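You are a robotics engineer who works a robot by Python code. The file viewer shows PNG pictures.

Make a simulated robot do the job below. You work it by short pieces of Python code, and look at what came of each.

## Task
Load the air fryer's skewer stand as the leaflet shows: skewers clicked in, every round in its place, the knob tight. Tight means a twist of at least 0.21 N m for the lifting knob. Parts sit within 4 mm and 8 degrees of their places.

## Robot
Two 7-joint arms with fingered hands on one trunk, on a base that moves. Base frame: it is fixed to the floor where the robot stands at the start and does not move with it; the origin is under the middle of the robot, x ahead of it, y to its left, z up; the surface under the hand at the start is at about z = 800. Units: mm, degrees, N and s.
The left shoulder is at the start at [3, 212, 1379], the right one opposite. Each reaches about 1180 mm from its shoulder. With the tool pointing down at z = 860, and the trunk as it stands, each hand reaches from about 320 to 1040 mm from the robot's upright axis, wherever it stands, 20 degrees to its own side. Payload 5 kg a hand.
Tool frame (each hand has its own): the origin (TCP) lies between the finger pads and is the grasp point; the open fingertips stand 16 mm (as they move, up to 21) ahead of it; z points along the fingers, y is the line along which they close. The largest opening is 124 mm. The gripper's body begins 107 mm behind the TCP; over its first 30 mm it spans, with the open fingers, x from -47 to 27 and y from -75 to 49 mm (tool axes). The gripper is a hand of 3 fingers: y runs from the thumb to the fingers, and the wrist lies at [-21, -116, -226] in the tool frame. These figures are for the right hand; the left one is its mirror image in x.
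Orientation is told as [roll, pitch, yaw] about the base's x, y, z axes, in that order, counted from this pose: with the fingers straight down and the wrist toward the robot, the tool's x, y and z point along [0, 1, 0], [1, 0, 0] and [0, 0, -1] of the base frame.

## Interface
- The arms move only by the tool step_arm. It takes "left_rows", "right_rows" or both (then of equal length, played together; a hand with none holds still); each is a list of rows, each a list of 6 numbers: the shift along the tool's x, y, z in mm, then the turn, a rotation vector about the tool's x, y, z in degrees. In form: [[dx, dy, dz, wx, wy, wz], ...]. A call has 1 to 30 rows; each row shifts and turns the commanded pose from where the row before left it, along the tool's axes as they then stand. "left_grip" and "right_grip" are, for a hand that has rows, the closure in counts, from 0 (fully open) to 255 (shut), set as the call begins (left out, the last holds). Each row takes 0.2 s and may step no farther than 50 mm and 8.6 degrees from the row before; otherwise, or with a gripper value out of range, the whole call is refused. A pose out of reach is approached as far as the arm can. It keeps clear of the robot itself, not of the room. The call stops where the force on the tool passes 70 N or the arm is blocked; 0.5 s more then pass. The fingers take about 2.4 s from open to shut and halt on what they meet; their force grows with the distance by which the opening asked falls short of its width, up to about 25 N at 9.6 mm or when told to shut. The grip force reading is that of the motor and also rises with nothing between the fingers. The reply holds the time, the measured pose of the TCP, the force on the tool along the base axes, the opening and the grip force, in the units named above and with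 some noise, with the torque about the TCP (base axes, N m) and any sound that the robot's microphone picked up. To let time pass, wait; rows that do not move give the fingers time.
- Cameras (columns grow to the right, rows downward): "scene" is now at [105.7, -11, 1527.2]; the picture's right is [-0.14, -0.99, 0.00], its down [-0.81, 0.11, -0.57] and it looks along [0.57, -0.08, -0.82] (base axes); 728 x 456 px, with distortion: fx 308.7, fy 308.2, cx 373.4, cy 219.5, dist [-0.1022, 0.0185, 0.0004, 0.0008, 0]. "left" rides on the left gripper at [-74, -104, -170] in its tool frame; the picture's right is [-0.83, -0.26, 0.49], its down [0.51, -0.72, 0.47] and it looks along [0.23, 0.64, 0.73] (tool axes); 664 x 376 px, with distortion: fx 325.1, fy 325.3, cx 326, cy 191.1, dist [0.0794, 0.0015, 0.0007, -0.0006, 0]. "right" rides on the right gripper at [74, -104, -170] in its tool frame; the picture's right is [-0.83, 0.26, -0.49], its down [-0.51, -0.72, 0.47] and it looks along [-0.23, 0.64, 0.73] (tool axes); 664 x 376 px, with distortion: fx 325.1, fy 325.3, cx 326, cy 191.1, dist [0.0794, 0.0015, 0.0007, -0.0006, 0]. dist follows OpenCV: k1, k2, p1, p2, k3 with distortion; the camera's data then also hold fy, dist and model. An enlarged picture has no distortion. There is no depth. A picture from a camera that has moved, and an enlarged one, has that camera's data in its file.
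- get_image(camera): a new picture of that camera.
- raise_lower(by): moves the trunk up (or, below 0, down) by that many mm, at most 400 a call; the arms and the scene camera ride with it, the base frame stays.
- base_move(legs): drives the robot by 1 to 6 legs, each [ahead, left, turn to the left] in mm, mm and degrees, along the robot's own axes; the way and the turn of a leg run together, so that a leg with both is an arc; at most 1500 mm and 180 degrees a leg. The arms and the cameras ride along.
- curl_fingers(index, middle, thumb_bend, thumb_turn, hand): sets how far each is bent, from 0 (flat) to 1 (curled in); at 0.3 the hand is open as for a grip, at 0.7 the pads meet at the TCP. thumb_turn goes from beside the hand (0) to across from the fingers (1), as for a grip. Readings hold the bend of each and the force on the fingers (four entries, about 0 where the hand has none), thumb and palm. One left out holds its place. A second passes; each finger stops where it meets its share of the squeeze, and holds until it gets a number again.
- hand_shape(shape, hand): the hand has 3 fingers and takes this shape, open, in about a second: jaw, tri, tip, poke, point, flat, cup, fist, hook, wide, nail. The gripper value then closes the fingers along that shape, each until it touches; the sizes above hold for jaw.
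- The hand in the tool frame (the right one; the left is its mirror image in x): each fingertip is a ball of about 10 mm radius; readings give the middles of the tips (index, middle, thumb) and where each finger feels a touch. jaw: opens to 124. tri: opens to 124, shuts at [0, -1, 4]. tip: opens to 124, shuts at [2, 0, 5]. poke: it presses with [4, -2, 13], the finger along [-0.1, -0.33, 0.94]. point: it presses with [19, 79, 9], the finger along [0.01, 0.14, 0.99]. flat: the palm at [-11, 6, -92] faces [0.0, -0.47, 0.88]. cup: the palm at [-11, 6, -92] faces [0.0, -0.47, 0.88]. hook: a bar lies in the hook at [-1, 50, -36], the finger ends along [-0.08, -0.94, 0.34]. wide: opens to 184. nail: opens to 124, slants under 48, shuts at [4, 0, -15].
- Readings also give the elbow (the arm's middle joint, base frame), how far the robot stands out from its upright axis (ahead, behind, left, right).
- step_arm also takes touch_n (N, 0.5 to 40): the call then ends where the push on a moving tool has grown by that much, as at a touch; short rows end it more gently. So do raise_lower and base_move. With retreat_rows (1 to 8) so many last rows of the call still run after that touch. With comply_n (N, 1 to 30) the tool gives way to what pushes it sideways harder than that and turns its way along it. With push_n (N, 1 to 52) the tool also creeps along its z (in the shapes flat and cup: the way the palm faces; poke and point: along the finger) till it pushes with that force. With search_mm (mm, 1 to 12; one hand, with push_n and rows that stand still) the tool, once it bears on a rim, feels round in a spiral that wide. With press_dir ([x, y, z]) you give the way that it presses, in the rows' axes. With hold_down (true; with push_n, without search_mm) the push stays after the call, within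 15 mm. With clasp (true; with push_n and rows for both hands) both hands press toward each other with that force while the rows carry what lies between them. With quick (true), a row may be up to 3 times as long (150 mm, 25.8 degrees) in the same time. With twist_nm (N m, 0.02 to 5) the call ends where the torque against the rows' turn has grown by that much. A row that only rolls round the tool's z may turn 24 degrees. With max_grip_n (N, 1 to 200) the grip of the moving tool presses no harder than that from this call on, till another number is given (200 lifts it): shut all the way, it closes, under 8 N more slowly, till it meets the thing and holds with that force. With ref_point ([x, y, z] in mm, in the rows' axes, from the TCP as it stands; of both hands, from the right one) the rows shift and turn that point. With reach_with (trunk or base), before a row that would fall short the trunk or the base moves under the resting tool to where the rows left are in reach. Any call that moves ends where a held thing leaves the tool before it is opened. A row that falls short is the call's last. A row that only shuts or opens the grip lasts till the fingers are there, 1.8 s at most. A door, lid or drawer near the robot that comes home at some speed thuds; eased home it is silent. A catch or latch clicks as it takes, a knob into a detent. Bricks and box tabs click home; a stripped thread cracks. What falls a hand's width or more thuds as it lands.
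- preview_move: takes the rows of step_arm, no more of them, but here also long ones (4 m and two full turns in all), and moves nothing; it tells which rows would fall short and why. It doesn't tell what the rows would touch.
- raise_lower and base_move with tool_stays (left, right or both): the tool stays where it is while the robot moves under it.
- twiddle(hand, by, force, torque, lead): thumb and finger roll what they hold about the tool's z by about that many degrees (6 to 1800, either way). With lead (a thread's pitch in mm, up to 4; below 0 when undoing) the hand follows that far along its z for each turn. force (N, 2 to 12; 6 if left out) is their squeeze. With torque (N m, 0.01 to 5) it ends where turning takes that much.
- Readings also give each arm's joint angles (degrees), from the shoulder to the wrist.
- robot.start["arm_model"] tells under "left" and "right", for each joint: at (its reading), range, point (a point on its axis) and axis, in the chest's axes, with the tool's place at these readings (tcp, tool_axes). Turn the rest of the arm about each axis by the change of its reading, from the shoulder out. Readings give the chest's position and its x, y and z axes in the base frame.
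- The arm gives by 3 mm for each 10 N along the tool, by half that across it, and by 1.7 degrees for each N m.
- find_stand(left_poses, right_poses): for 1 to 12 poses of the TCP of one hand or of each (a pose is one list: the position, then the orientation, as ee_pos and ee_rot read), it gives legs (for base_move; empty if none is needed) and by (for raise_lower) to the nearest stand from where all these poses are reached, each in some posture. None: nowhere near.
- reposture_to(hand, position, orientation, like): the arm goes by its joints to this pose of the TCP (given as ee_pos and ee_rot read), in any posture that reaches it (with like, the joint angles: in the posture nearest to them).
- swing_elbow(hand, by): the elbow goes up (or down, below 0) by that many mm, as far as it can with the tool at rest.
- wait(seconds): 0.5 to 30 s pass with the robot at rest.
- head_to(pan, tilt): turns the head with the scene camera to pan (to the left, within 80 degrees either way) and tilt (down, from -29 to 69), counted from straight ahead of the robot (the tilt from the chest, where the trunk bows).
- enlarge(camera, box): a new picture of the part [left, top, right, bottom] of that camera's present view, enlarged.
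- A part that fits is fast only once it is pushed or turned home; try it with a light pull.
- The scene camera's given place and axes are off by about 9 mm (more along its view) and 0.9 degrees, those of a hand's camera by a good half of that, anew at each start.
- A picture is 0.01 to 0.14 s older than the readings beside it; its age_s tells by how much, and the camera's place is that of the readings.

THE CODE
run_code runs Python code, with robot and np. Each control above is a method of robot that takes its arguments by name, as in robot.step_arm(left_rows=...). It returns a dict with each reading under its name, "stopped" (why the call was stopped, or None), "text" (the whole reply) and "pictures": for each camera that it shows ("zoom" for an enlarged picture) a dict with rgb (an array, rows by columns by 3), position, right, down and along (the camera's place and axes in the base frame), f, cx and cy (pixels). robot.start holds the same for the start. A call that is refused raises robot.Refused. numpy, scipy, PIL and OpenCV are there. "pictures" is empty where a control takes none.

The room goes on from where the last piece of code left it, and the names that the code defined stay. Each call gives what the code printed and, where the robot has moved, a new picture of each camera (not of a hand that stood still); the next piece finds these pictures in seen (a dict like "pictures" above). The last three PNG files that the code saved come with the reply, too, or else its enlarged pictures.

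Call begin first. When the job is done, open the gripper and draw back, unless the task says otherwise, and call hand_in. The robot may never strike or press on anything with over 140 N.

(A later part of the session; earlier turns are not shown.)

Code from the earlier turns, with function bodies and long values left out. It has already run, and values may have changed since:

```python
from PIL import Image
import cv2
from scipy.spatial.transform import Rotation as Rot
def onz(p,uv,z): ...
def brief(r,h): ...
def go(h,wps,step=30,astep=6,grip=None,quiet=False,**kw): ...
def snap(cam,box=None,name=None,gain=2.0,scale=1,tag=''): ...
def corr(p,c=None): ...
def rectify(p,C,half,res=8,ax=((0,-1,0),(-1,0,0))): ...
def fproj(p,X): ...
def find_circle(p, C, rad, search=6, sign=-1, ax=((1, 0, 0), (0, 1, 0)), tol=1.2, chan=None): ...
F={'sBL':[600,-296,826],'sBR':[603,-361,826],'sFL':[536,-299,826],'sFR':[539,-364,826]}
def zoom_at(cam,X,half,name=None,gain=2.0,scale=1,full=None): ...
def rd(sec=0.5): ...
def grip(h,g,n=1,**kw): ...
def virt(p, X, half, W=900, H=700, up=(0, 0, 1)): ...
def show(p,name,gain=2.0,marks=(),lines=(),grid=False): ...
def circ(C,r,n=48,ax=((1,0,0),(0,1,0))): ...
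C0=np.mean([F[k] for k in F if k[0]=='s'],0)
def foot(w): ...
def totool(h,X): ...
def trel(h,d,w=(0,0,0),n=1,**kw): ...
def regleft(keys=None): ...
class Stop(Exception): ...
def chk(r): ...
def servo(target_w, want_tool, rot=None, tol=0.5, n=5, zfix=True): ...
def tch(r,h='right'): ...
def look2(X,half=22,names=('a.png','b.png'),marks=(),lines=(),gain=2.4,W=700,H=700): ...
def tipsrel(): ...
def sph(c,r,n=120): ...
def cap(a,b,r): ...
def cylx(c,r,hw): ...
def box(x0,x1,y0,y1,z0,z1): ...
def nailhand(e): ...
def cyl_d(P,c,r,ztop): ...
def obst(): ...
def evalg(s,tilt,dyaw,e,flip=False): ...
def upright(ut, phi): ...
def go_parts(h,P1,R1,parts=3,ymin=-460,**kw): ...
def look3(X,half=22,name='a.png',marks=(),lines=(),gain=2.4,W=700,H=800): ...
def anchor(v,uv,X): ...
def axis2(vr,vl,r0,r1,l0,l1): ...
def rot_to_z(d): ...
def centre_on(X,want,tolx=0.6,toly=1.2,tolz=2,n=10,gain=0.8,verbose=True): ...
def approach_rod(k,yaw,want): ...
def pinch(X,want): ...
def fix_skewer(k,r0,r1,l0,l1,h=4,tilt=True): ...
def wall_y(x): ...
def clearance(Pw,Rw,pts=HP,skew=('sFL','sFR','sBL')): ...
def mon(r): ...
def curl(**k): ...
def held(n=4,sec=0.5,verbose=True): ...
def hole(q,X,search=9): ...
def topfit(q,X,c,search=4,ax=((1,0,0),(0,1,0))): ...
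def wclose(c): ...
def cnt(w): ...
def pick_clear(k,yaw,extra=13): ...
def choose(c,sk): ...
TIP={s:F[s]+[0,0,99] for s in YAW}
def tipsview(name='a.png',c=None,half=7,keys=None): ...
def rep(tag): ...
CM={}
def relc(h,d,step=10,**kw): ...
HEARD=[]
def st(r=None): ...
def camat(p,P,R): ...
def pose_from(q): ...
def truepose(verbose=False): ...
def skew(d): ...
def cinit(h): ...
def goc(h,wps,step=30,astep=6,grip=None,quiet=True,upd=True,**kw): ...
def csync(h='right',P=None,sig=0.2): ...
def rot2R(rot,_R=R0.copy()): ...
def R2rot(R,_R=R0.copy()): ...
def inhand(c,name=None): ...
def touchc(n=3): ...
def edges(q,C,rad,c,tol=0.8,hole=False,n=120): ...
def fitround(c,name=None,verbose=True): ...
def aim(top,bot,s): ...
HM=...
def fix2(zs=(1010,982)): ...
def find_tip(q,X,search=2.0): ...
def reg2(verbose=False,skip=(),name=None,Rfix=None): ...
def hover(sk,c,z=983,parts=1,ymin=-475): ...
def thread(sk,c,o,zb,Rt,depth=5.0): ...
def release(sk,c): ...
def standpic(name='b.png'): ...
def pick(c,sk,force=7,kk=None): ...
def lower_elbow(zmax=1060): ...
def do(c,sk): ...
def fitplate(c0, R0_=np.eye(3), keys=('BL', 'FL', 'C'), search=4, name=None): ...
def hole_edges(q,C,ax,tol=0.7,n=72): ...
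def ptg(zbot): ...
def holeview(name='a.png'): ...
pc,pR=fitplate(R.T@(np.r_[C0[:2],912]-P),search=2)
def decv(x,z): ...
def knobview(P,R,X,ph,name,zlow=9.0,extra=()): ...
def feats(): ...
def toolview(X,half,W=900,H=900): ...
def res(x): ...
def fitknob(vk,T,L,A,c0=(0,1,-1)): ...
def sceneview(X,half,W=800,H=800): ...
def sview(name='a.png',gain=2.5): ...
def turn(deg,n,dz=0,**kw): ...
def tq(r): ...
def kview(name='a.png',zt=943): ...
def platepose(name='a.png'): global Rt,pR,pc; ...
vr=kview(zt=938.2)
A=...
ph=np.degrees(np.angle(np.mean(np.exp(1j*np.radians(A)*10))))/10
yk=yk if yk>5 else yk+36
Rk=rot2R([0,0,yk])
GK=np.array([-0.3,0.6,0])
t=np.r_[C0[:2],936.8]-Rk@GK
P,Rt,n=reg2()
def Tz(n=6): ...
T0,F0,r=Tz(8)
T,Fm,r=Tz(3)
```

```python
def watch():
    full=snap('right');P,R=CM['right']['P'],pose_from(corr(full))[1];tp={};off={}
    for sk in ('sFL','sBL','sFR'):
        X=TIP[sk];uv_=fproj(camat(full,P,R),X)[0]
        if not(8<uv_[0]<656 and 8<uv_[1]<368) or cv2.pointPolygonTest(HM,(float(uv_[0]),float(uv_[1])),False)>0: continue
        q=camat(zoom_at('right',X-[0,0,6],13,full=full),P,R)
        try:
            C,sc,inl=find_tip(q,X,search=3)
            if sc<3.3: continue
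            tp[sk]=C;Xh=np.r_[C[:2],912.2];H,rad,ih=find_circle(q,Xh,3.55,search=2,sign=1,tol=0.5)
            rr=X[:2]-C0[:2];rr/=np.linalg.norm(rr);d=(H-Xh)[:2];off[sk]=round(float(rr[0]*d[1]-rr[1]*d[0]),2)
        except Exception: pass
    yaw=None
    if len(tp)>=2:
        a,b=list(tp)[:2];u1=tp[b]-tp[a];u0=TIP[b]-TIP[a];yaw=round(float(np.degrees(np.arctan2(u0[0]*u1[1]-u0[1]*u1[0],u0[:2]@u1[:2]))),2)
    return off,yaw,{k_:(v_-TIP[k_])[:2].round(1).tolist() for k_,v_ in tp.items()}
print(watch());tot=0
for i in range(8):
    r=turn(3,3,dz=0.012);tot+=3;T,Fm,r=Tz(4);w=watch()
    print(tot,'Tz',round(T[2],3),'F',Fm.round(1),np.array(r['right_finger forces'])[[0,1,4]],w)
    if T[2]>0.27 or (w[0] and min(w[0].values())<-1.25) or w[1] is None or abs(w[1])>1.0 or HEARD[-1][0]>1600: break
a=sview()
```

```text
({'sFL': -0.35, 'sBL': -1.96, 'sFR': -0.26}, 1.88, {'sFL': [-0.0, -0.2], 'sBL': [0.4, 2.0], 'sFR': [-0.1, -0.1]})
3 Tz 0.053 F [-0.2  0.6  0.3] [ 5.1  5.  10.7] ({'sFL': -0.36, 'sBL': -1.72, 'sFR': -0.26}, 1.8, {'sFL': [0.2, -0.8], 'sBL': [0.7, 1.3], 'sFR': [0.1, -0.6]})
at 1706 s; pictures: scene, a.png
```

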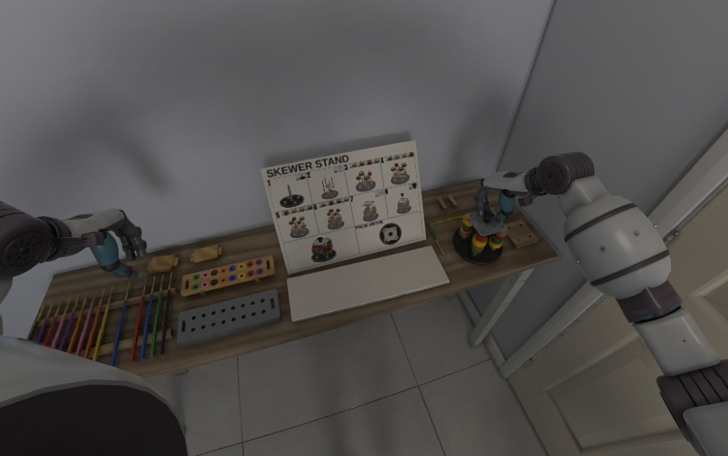

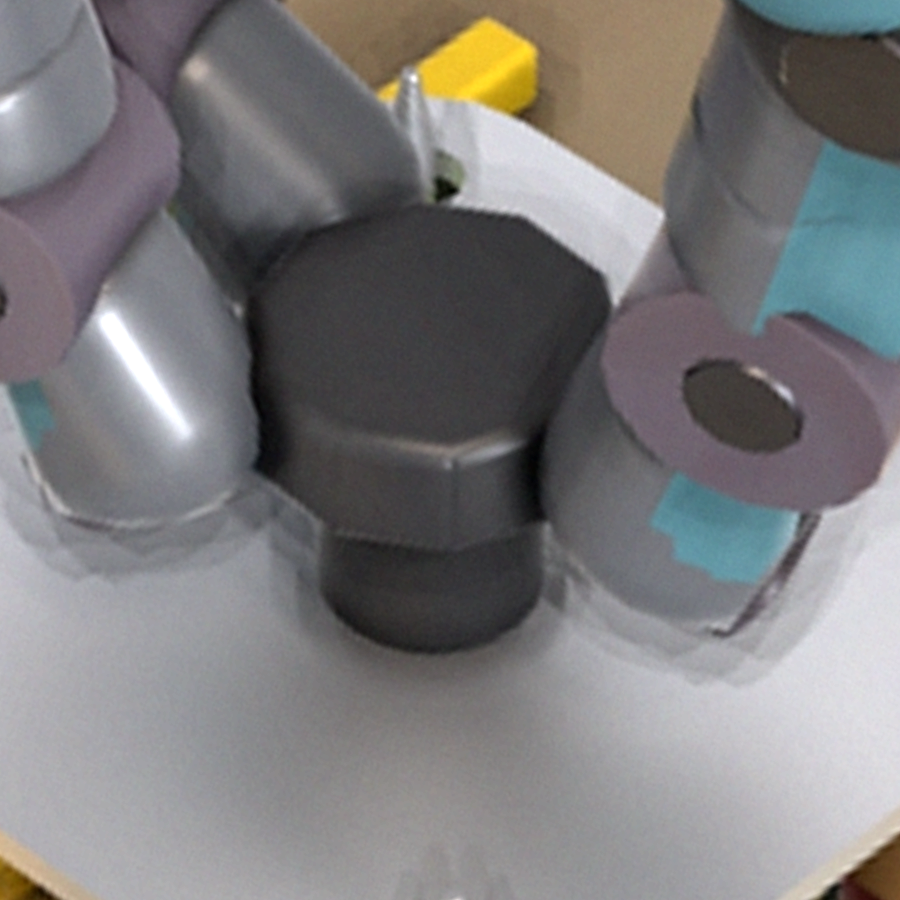

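```python
def watch(keys=('sFL','sFR')):
    full=snap('right');P,R=CM['right']['P'],pose_from(corr(full))[1];tp={};off={}
    for sk in keys:
        X=TIP[sk];uv_=fproj(camat(full,P,R),X)[0]
        if not(8<uv_[0]<656 and 8<uv_[1]<368) or cv2.pointPolygonTest(HM,(float(uv_[0]),float(uv_[1])),False)>0: continue
        q=camat(zoom_at('right',X-[0,0,6],13,full=full),P,R)
        try:
            C,sc,inl=find_tip(q,X,search=3)
            if sc<3.3: continue
            tp[sk]=C;Xh=np.r_[C[:2],912.2];H,rad,ih=find_circle(q,Xh,3.55,search=2,sign=1,tol=0.5)
            rr=X[:2]-C0[:2];rr/=np.linalg.norm(rr);d=(H-Xh)[:2];off[sk]=round(float(rr[0]*d[1]-rr[1]*d[0]),2)
        except Exception: pass
    yaw=None
    if len(tp)>=2:
        a,b=list(tp)[:2];u1=tp[b]-tp[a];u0=TIP[b]-TIP[a];yaw=round(float(np.degrees(np.arctan2(u0[0]*u1[1]-u0[1]*u1[0],u0[:2]@u1[:2]))),2)
    return off,yaw,{k_:(v_-TIP[k_])[:2].round(1).tolist() for k_,v_ in tp.items()}
for i in range(7):
    r=turn(3,3,dz=0.012);tot+=3;T,Fm,r=Tz(4);w=watch()
    print(tot,'Tz',round(T[2],3),'F',Fm.round(1),np.array(r['right_finger forces'])[[0,1,4]],w)
    if T[2]>0.27 or (w[0] and min(w[0].values())<-0.8) or (w[1] is not None and abs(w[1])>1.0) or HEARD[-1][0]>1600: break
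a=sview()
```

```text
6 Tz 0.092 F [-0.4  0.6  0.8] [ 8.6  6.1 14.1] ({'sFL': -0.56, 'sFR': -0.44}, -0.12, {'sFL': [0.1, -0.8], 'sFR': [-0.1, -0.6]})
9 Tz 0.128 F [-0.3 -0.1  0.3] [ 9.1  6.5 14.1] ({'sFL': -0.58}, None, {'sFL': [-0.2, -0.8]})
12 Tz 0.135 F [ 0.2 -0.   0.2] [10.1  6.8 14.6] ({'sFL': -0.58}, None, {'sFL': [0.1, -0.6]})
15 Tz 0.138 F [0.1 2.  0.1] [10.9  7.6 15. ] ({'sFL': -0.6}, None, {'sFL': [0.1, -0.1]})
18 Tz 0.162 F [ 0.3  0.  -0.2] [10.7  7.5 15.2] ({'sFL': -0.61}, None, {'sFL': [-0.0, -0.3]})
21 Tz 0.165 F [ 0.4 -0.   0.1] [10.7  7.6 15.2] ({'sFL': -0.61}, None, {'sFL': [0.0, -0.4]})
24 Tz 0.158 F [ 0.3  0.2 -0.1] [10.6  7.5 15. ] ({'sFL': -0.62}, None, {'sFL': [-0.0, -0.4]})
at 1727 s; pictures: scene, right, a.png
```

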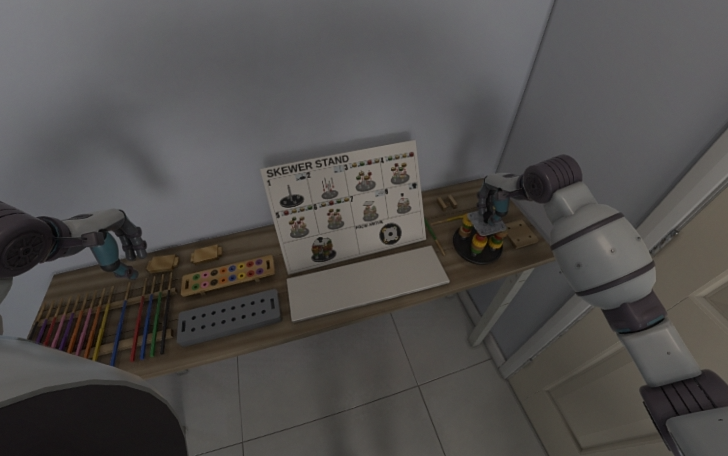

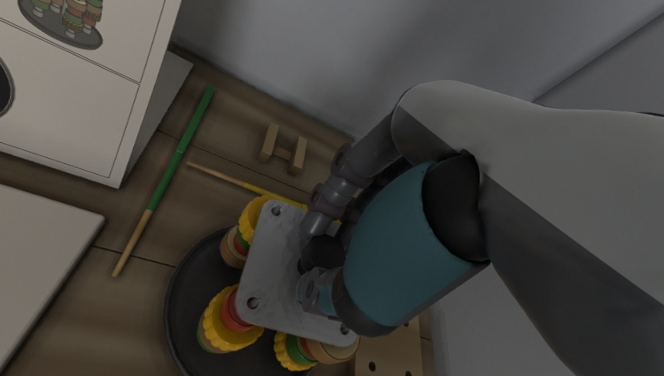

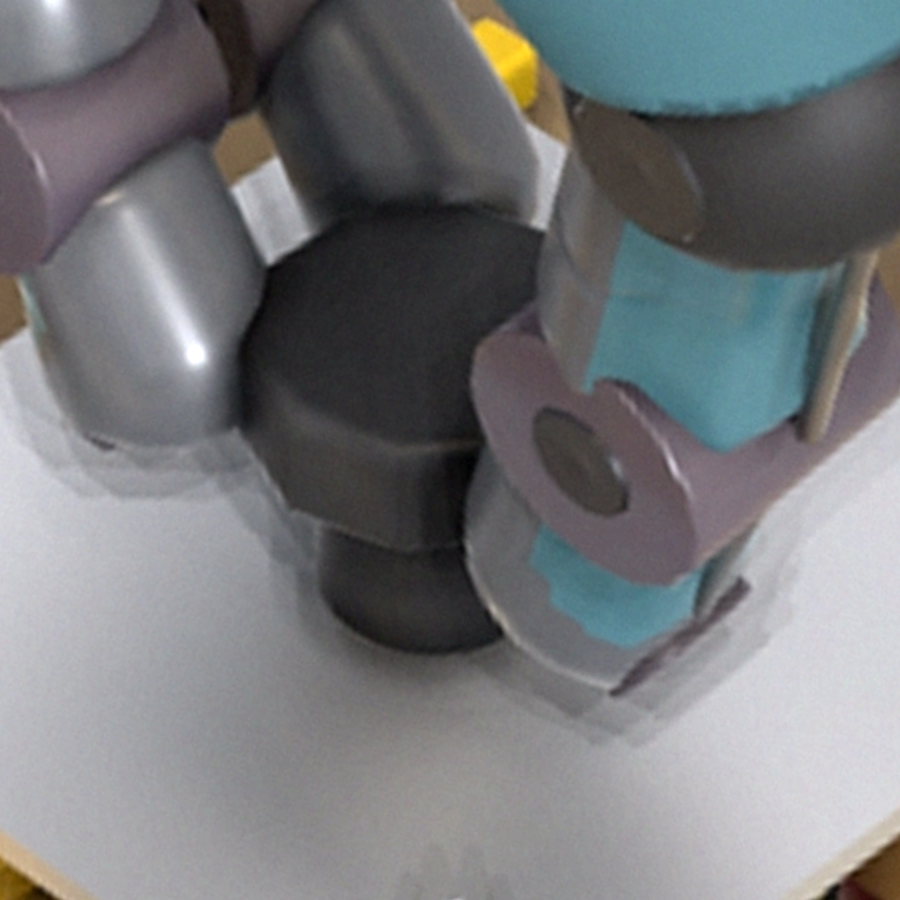

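```python
r=grip('right',255,3,max_grip_n=22)
for i in range(9):
    r=turn(3,3,dz=0.012);tot+=3;T,Fm,r=Tz(6);w=watch(('sFL','sBL'))
    print(tot,'Tz',round(T[2],3),'F',Fm.round(1),np.array(r['right_finger forces'])[[0,1,4]],w)
    if T[2]>0.28 or w[0].get('sFL',0)<-0.9 or np.linalg.norm(w[2].get('sFL',[0,0]))>2 or HEARD[-1][0]>1600: break
a=sview();print(r['right_ee_rot'],r['right_touch'])
```

```text
27 Tz 0.18 F [ 0.3  0.5 -0.1] [15.5 10.2 20.3] ({'sFL': -0.63, 'sBL': -1.18}, -0.04, {'sFL': [-0.2, -0.3], 'sBL': [-0.2, -0.3]})
30 Tz 0.19 F [-0.5  0.7 -0.2] [15.7  9.9 21. ] ({'sFL': -0.64, 'sBL': -1.19}, -0.04, {'sFL': [-0.2, -0.1], 'sBL': [-0.2, -0.1]})
33 Tz 0.197 F [ 0.4  2.7 -0.2] [15.9  7.8 20.2] ({'sFL': -0.67, 'sBL': -1.23}, -0.09, {'sFL': [-0.2, -0.0], 'sBL': [-0.2, -0.1]})
36 Tz 0.213 F [ 0.7  2.5 -0. ] [16.   7.9 20.1] ({'sFL': -0.67, 'sBL': -1.27}, -0.18, {'sFL': [-0.1, 0.1], 'sBL': [-0.1, -0.2]})
39 Tz 0.225 F [0.7 0.3 0. ] [15.2  9.  19.9] ({'sFL': -0.7, 'sBL': -1.24}, -0.12, {'sFL': [-0.0, -0.2], 'sBL': [-0.1, -0.3]})
42 Tz 0.2 F [0.8 1.4 0.1] [18.5 12.8 21.5] ({'sFL': -0.72, 'sBL': -1.23}, -0.17, {'sFL': [-0.3, -0.6], 'sBL': [-0.3, -0.8]})
45 Tz 0.232 F [0.6 2.5 0.1] [16.7 10.  21.1] ({'sFL': -0.76, 'sBL': -1.28}, -0.25, {'sFL': [0.1, -0.2], 'sBL': [0.1, -0.5]})
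48 Tz 0.235 F [ 0.8  3.  -0.1] [17.8  8.7 20.7] ({'sBL': -1.28}, None, {'sBL': [0.3, -0.2]})
51 Tz 0.242 F [0.1 0.  0.1] [16.9 10.2 20.7] ({'sBL': -1.27}, None, {'sBL': [0.3, -0.5]})
[-0.1, -0.2, -35.0] [[9.4, 12.7, 5.0], [-8.6, 13.0, 5.1], [0.7, -13.7, 3.8]]
at 1763 s; pictures: scene, right, a.png
```

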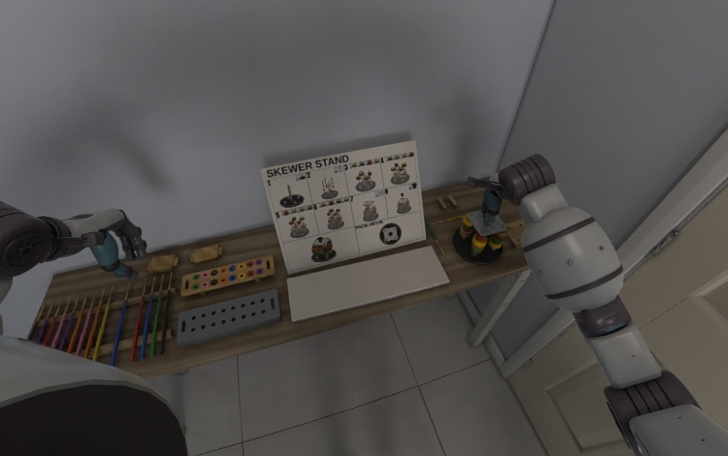

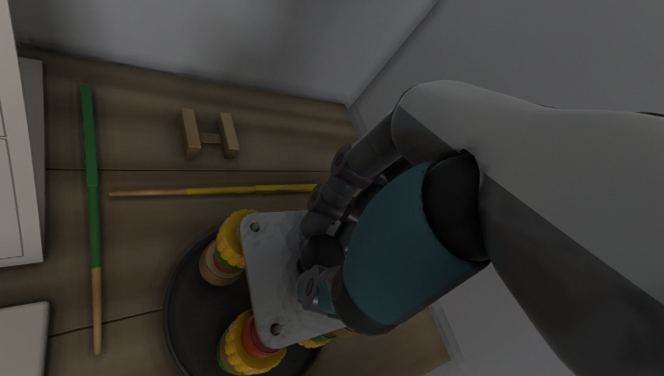

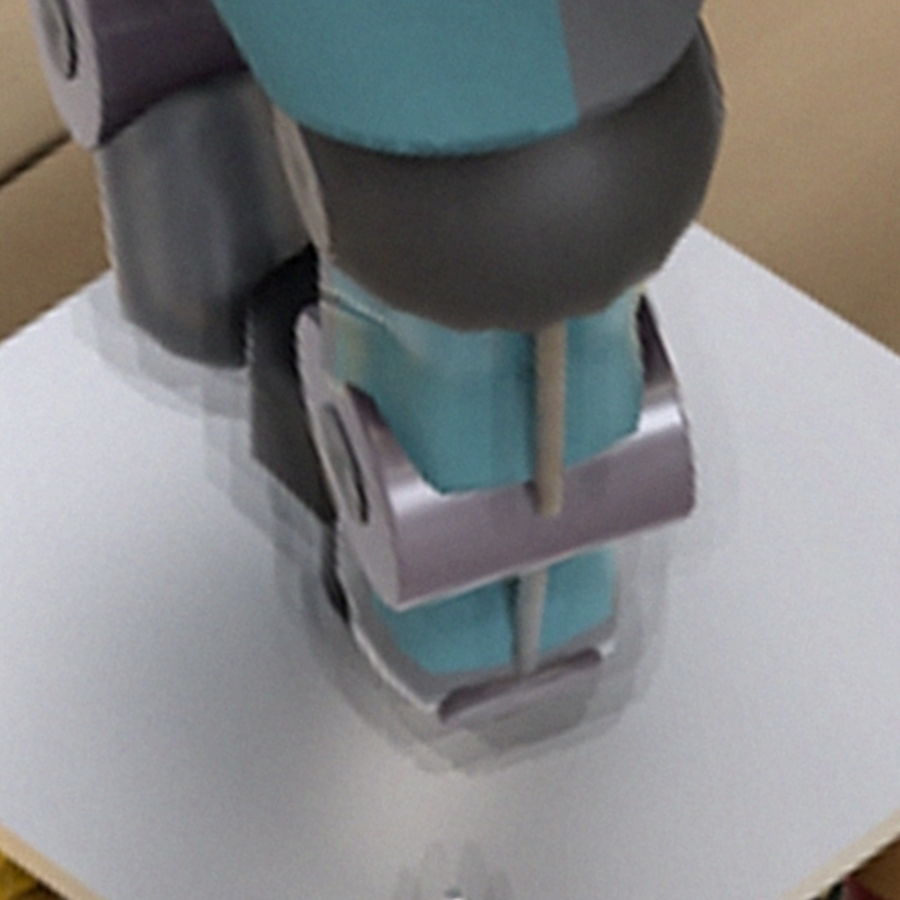

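```python
for i in range(3):
    r=turn(12,4,dz=0.04,twist_nm=0.13);tot+=12;s_=r['stopped'];T,Fm,r=Tz(4);w=watch(('sFL','sBL'))
    print(tot,s_,'Tz',round(T[2],3),'F',Fm.round(1),np.array(r['right_finger forces'])[[0,1,4]],w,r['right_ee_rot'],r['right_touch'])
    if s_ or T[2]>0.305 or w[0].get('sBL',0)<-1.45 or HEARD[-1][0]>1600: break
```

```text
63 None Tz 0.293 F [0.5 2.7 0. ] [16.9  9.7 21.4] ({'sFL': -0.75, 'sBL': -1.27}, -0.53, {'sFL': [0.2, -0.0], 'sBL': [0.1, -0.6]}) [0.0, -0.1, -46.8] [[8.9, 13.0, 4.7], [-8.9, 13.1, 3.9], [-0.5, -12.9, 4.3]]
75 None Tz 0.32 F [1.9 0.3 0.1] [20.5 11.9 21.6] ({'sFL': -0.8, 'sBL': -1.31}, -2.08, {'sFL': [0.6, 0.2], 'sBL': [0.6, -2.1]}) [0.3, -0.1, -58.5] [[8.7, 12.0, 5.5], [-9.4, 12.7, 5.4], [-0.6, -13.4, 3.5]]
at 1769 s; pictures: scene, right, 4213_zoom.png, 4220_zoom.png, 4221_zoom.png
```

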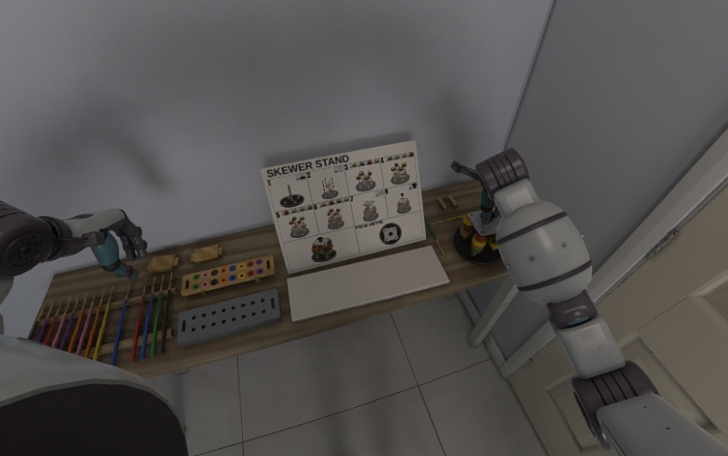

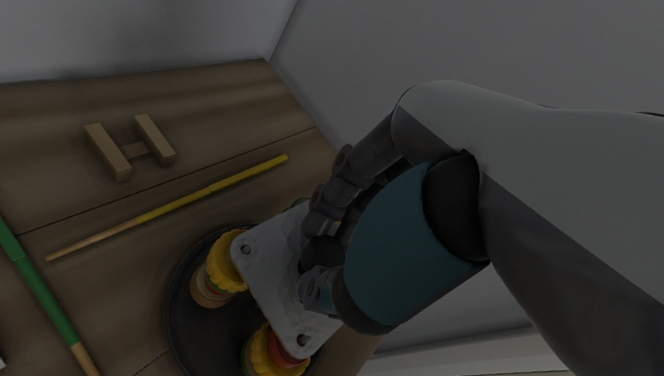

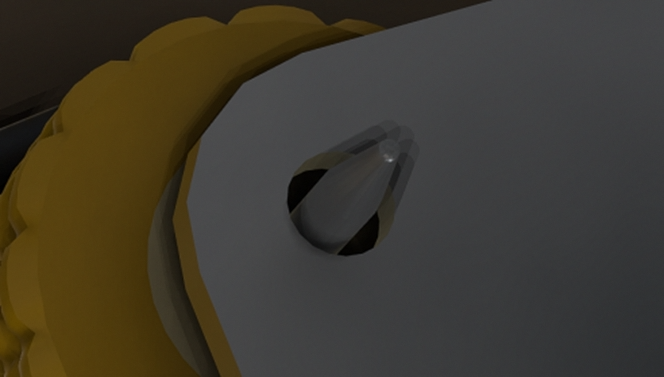

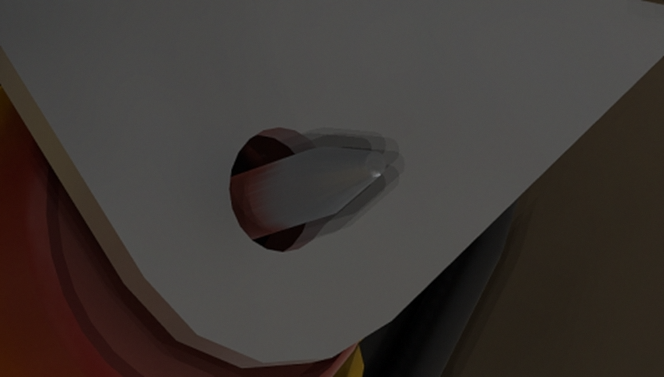

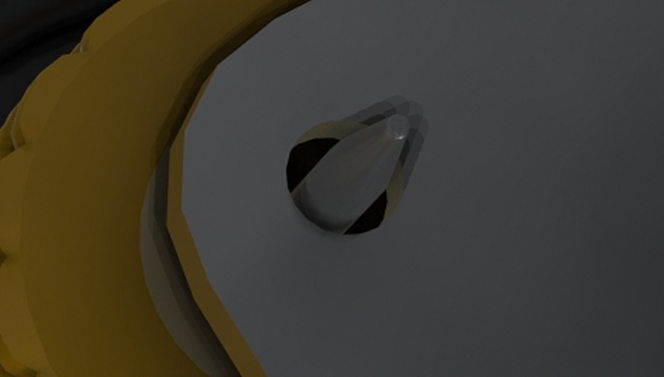

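```python
r=grip('right',cnt(36),5);r=rd(0.6);tq(r);cinit('right')
chk(goc('right',[(CM['right']['P']+[0,0,45],None)],step=6,touch_n=4,max_grip_n=200))
chk(goc('right',[([C0[0]+25,C0[1]-40,995],[0,0,0])],step=8,astep=7));r=rd(1.5);print(r['right_elbow'])
full=snap('right');P,R=CM['right']['P'],pose_from(corr(full))[1];tp={};ims=[]
Rz=Rot.from_euler('z',-2.1,degrees=True).as_matrix();c3=np.r_[C0[:2],0]
for sk in TIP:
    X=c3+Rz@(TIP[sk]-c3);q=camat(zoom_at('right',X-[0,0,5],13,full=full),P,R)
    C,sc,inl=find_tip(q,X,search=1.8);tp[sk]=C;print(sk,(C-X).round(2),round(sc,1),inl)
    ims.append(show(virt(q,X-[0,0,5],10,W=400,H=400),None,2.2,lines=[circ(C,0.7)]))
Image.fromarray(np.hstack(ims)).save('a.png')
A=np.array([TIP[k_][:2]-C0[:2] for k_ in tp]);B=np.array([tp[k_][:2] for k_ in tp]);a_=A[:,0]+1j*A[:,1];b_=B[:,0]+1j*B[:,1];m=b_.mean();z_=((b_-m)*a_.conj()).sum()/(abs(a_)**2).sum()
print('centre',m,'yaw',np.degrees(np.angle(z_)),'scale',abs(z_),'residuals',np.abs(b_-m-z_*a_).round(2));print(HEARD)
p=zoom_at('scene',np.array([C0[0],C0[1],870]),95,name='b.png',gain=2.0,scale=2)
```

```text
t 1771.8 stop None rot [0.2, -0.2, -58.9] z 936.7 F [-0.16, -0.23, -0.23] T [0.0, 0.03, -0.03] ff [0.1 0.  0.1] elbow [76.4, -285.4, 997.0]
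[62.9, -375.7, 1062.7]
sFR [-0.83 -0.47  0.  ] 4.6 1.0
sBL [-0.88 -0.44  0.  ] 4.3 0.9444444444444444
sFL [-0.69 -0.48  0.  ] 6.2 1.0
sBR [-0.87 -0.46  0.  ] 4.6 0.9444444444444444
centre (567.7810399165423-330.5448332915597j) yaw -2.1163339909375867 scale 0.999195015152074 residuals [0.06 0.08 0.09 0.02]
[(937.5, 'snap'), (1095.7, 'pop'), (1098.6, 'snap'), (1320.0, 'thud')]
at 1778 s; pictures: scene, right, a.png, b.png
```

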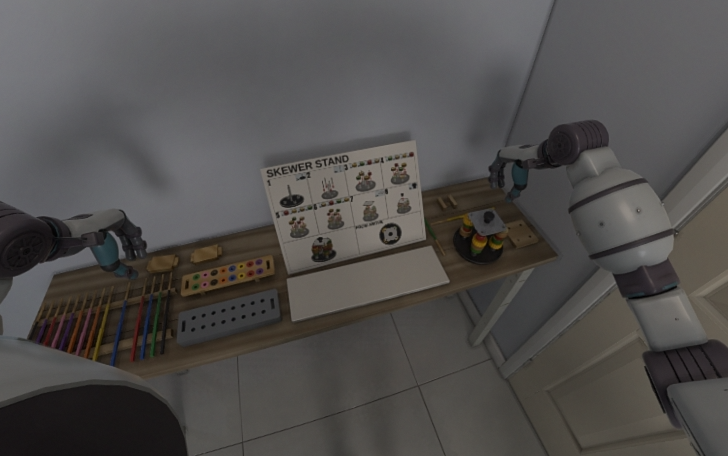

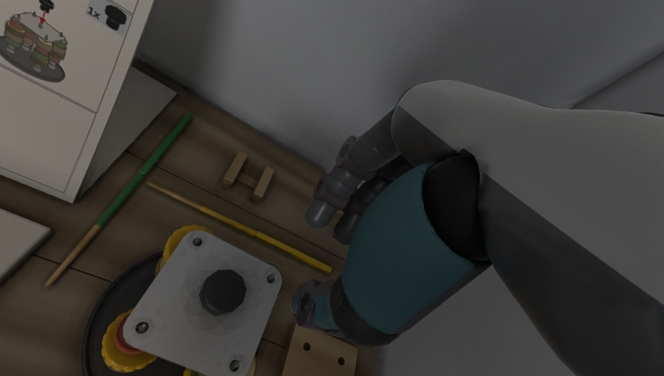

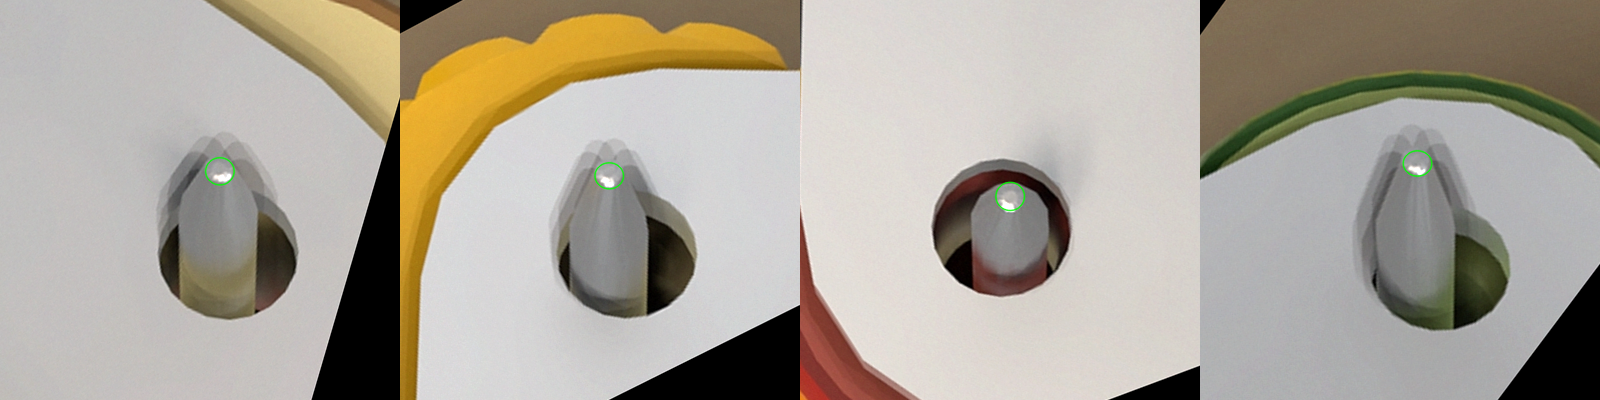

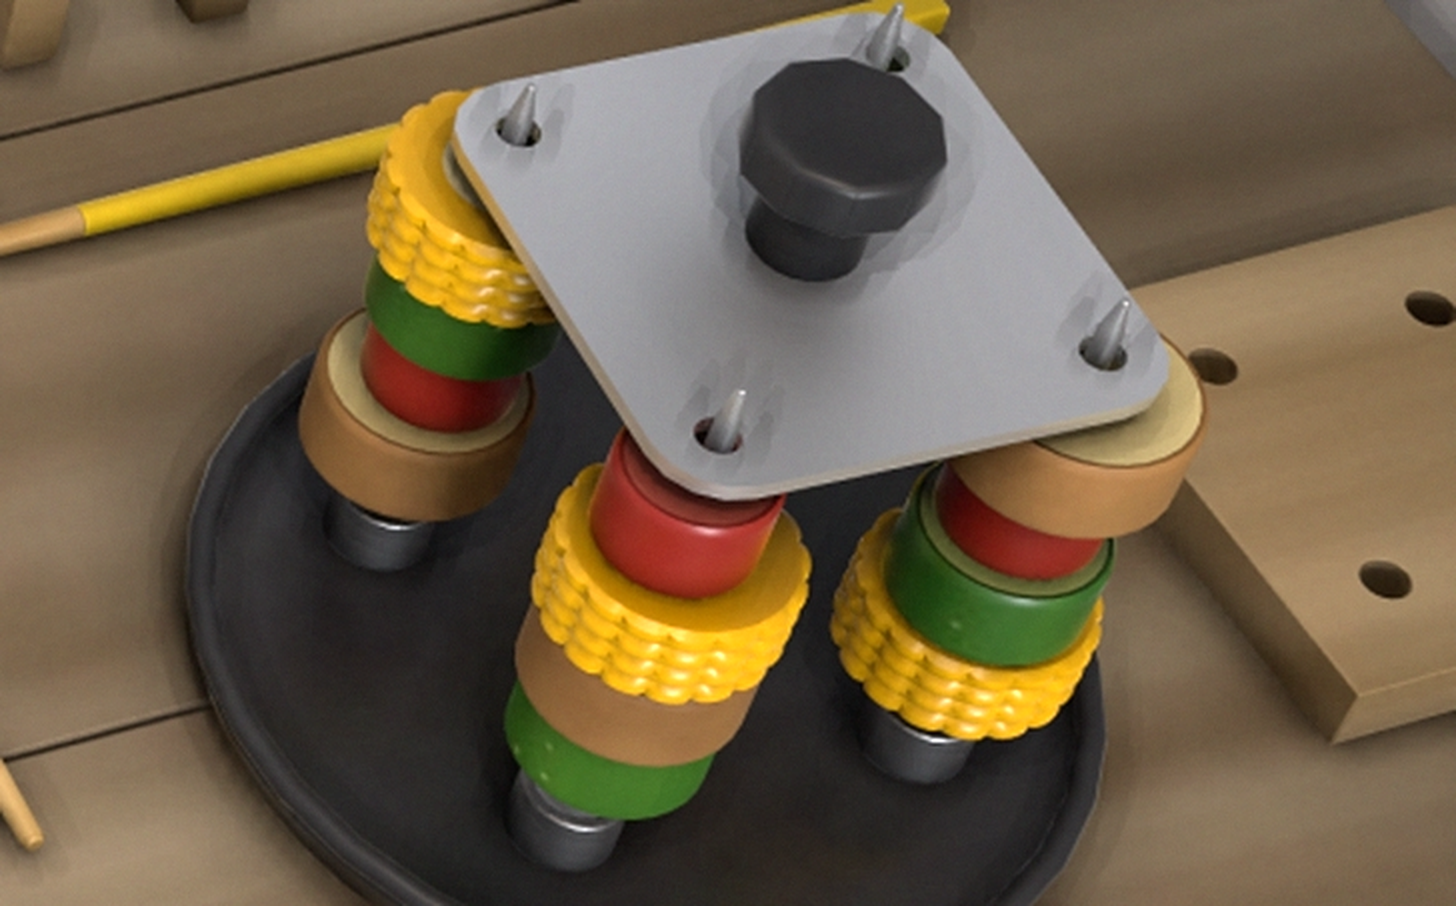

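```python
X=np.r_[567.8,-330.5,938.2];q=camat(zoom_at('right',X,26),P,R);Image.fromarray(np.clip(rectify(q,X,22,res=14).astype(float)*3,0,255).astype(np.uint8)).save('c.png')
chk(goc('right',[([560,-370,1030],None),([420,-330,1030],[0,0,-25])],step=20,astep=6))
r=st(robot.hand_shape(shape='jaw',hand='right'));r=grip('right',0,6)
r=go('left',[([470,520,1060],None)],step=20,grip=0,quiet=True);r=grip('left',0,8);r=rd(2);print(r['right_grip_width'],r['left_grip_width'],r['right_ee_pos'],r['left_ee_pos'],r['right_elbow'],HEARD)
p=zoom_at('scene',np.array([C0[0]+40,C0[1],860]),150,name='a.png',gain=2.0,scale=2)
p=snap('scene',None,'b.png',gain=1.6,scale=2)
```

```text
116.3 117.2 [419.1, -330.2, 1029.5] [486.3, 517.4, 1058.9] [-77.5, -389.0, 1043.7] [(937.5, 'snap'), (1095.7, 'pop'), (1098.6, 'snap'), (1320.0, 'thud')]
at 1792 s; pictures: scene, right, left, c.png, a.png, b.png
```

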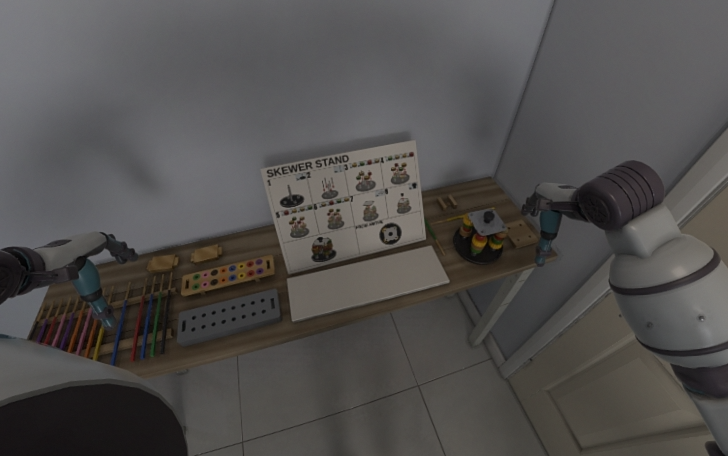

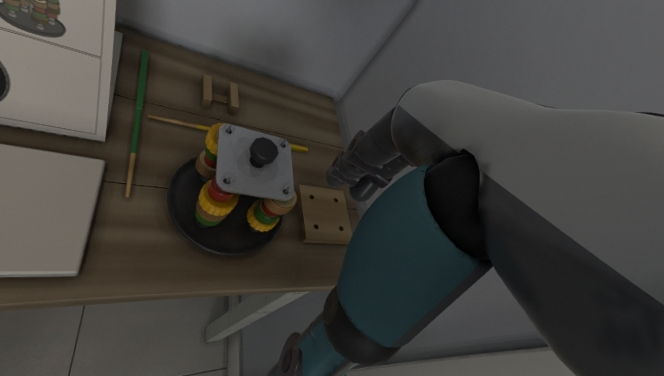

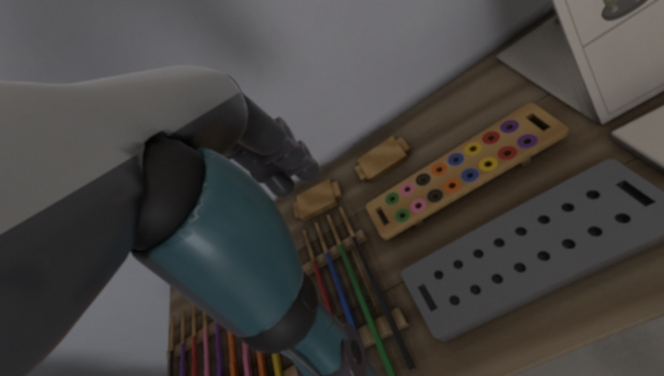

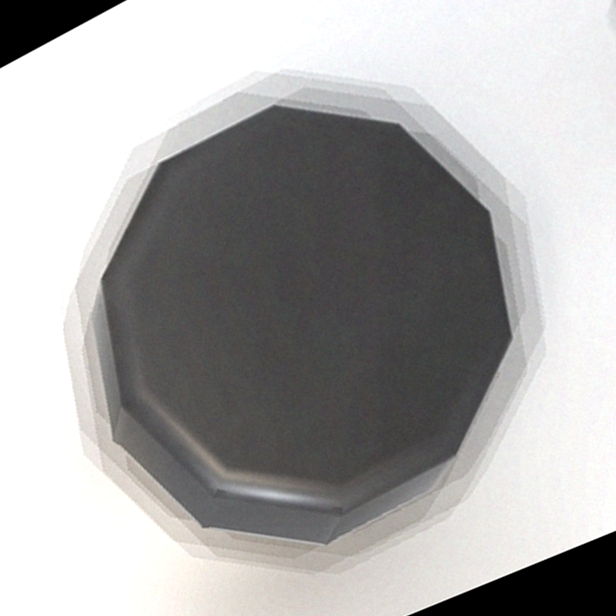

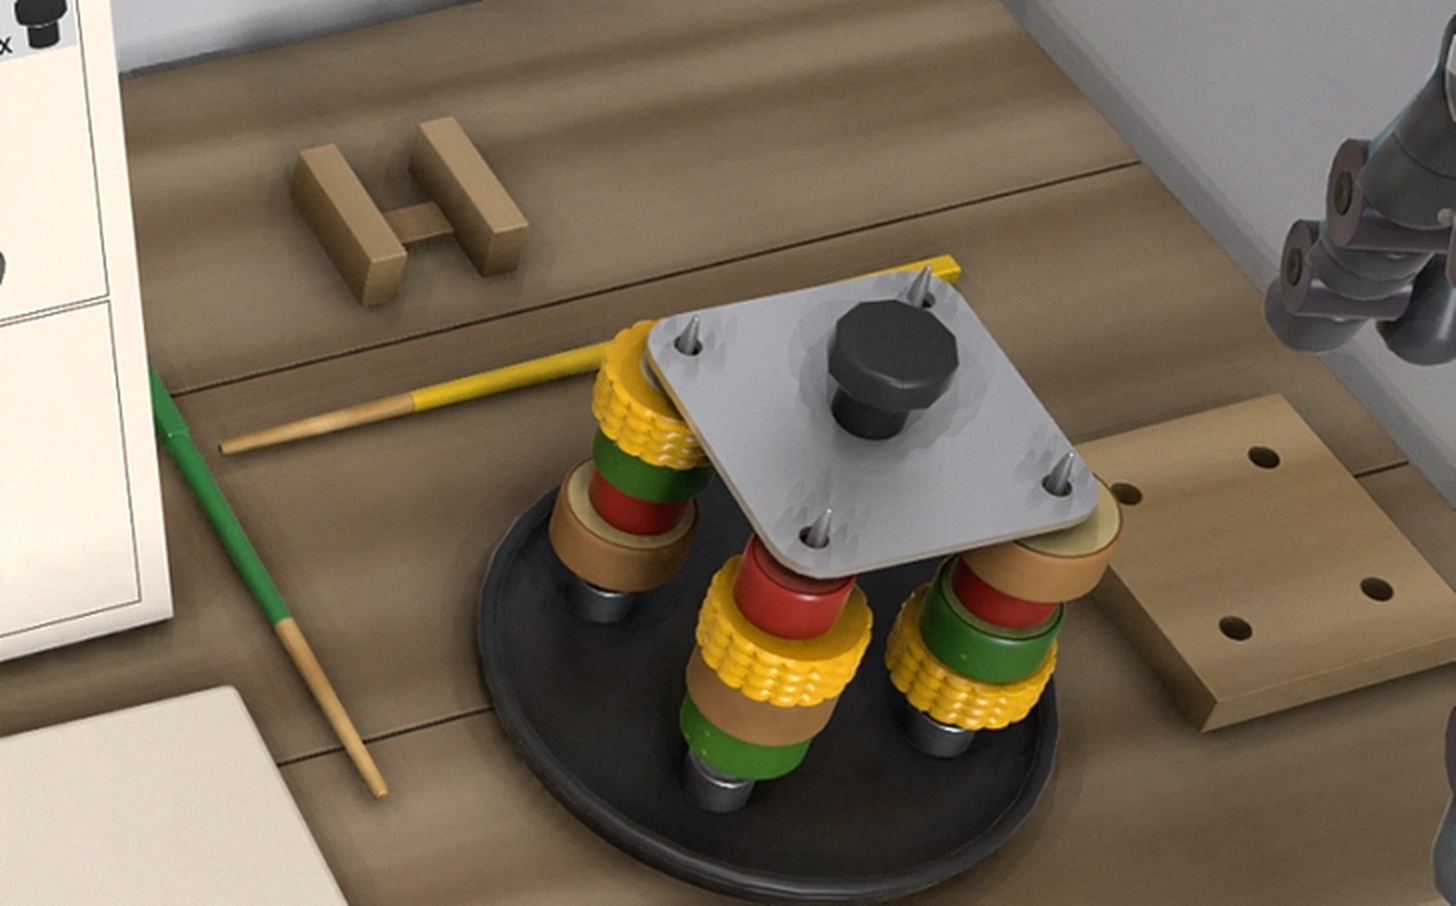

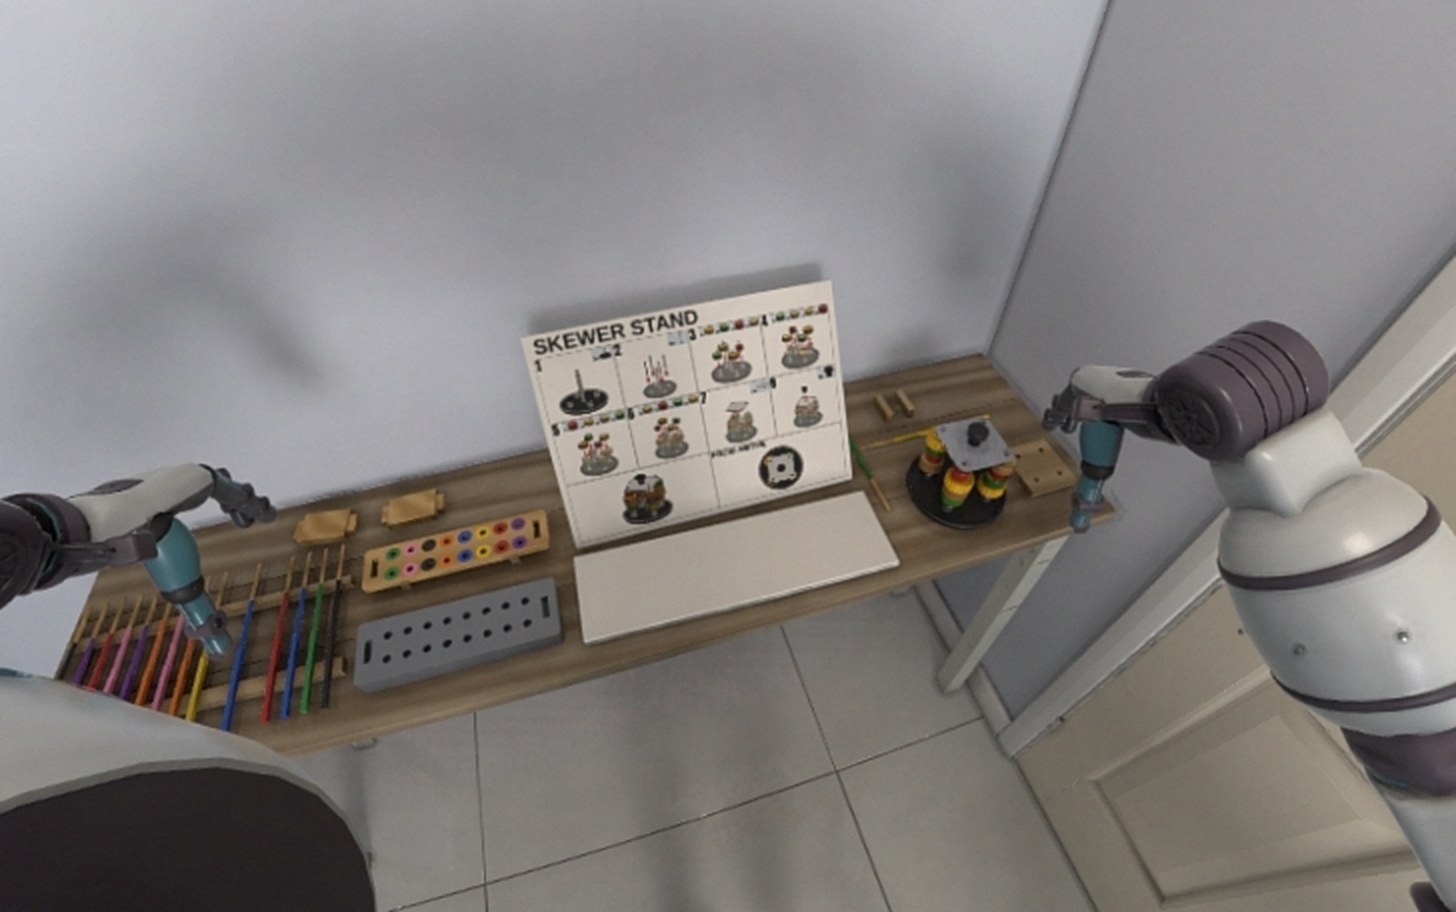

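Request:
hand_in()

```text
Handed in.
```

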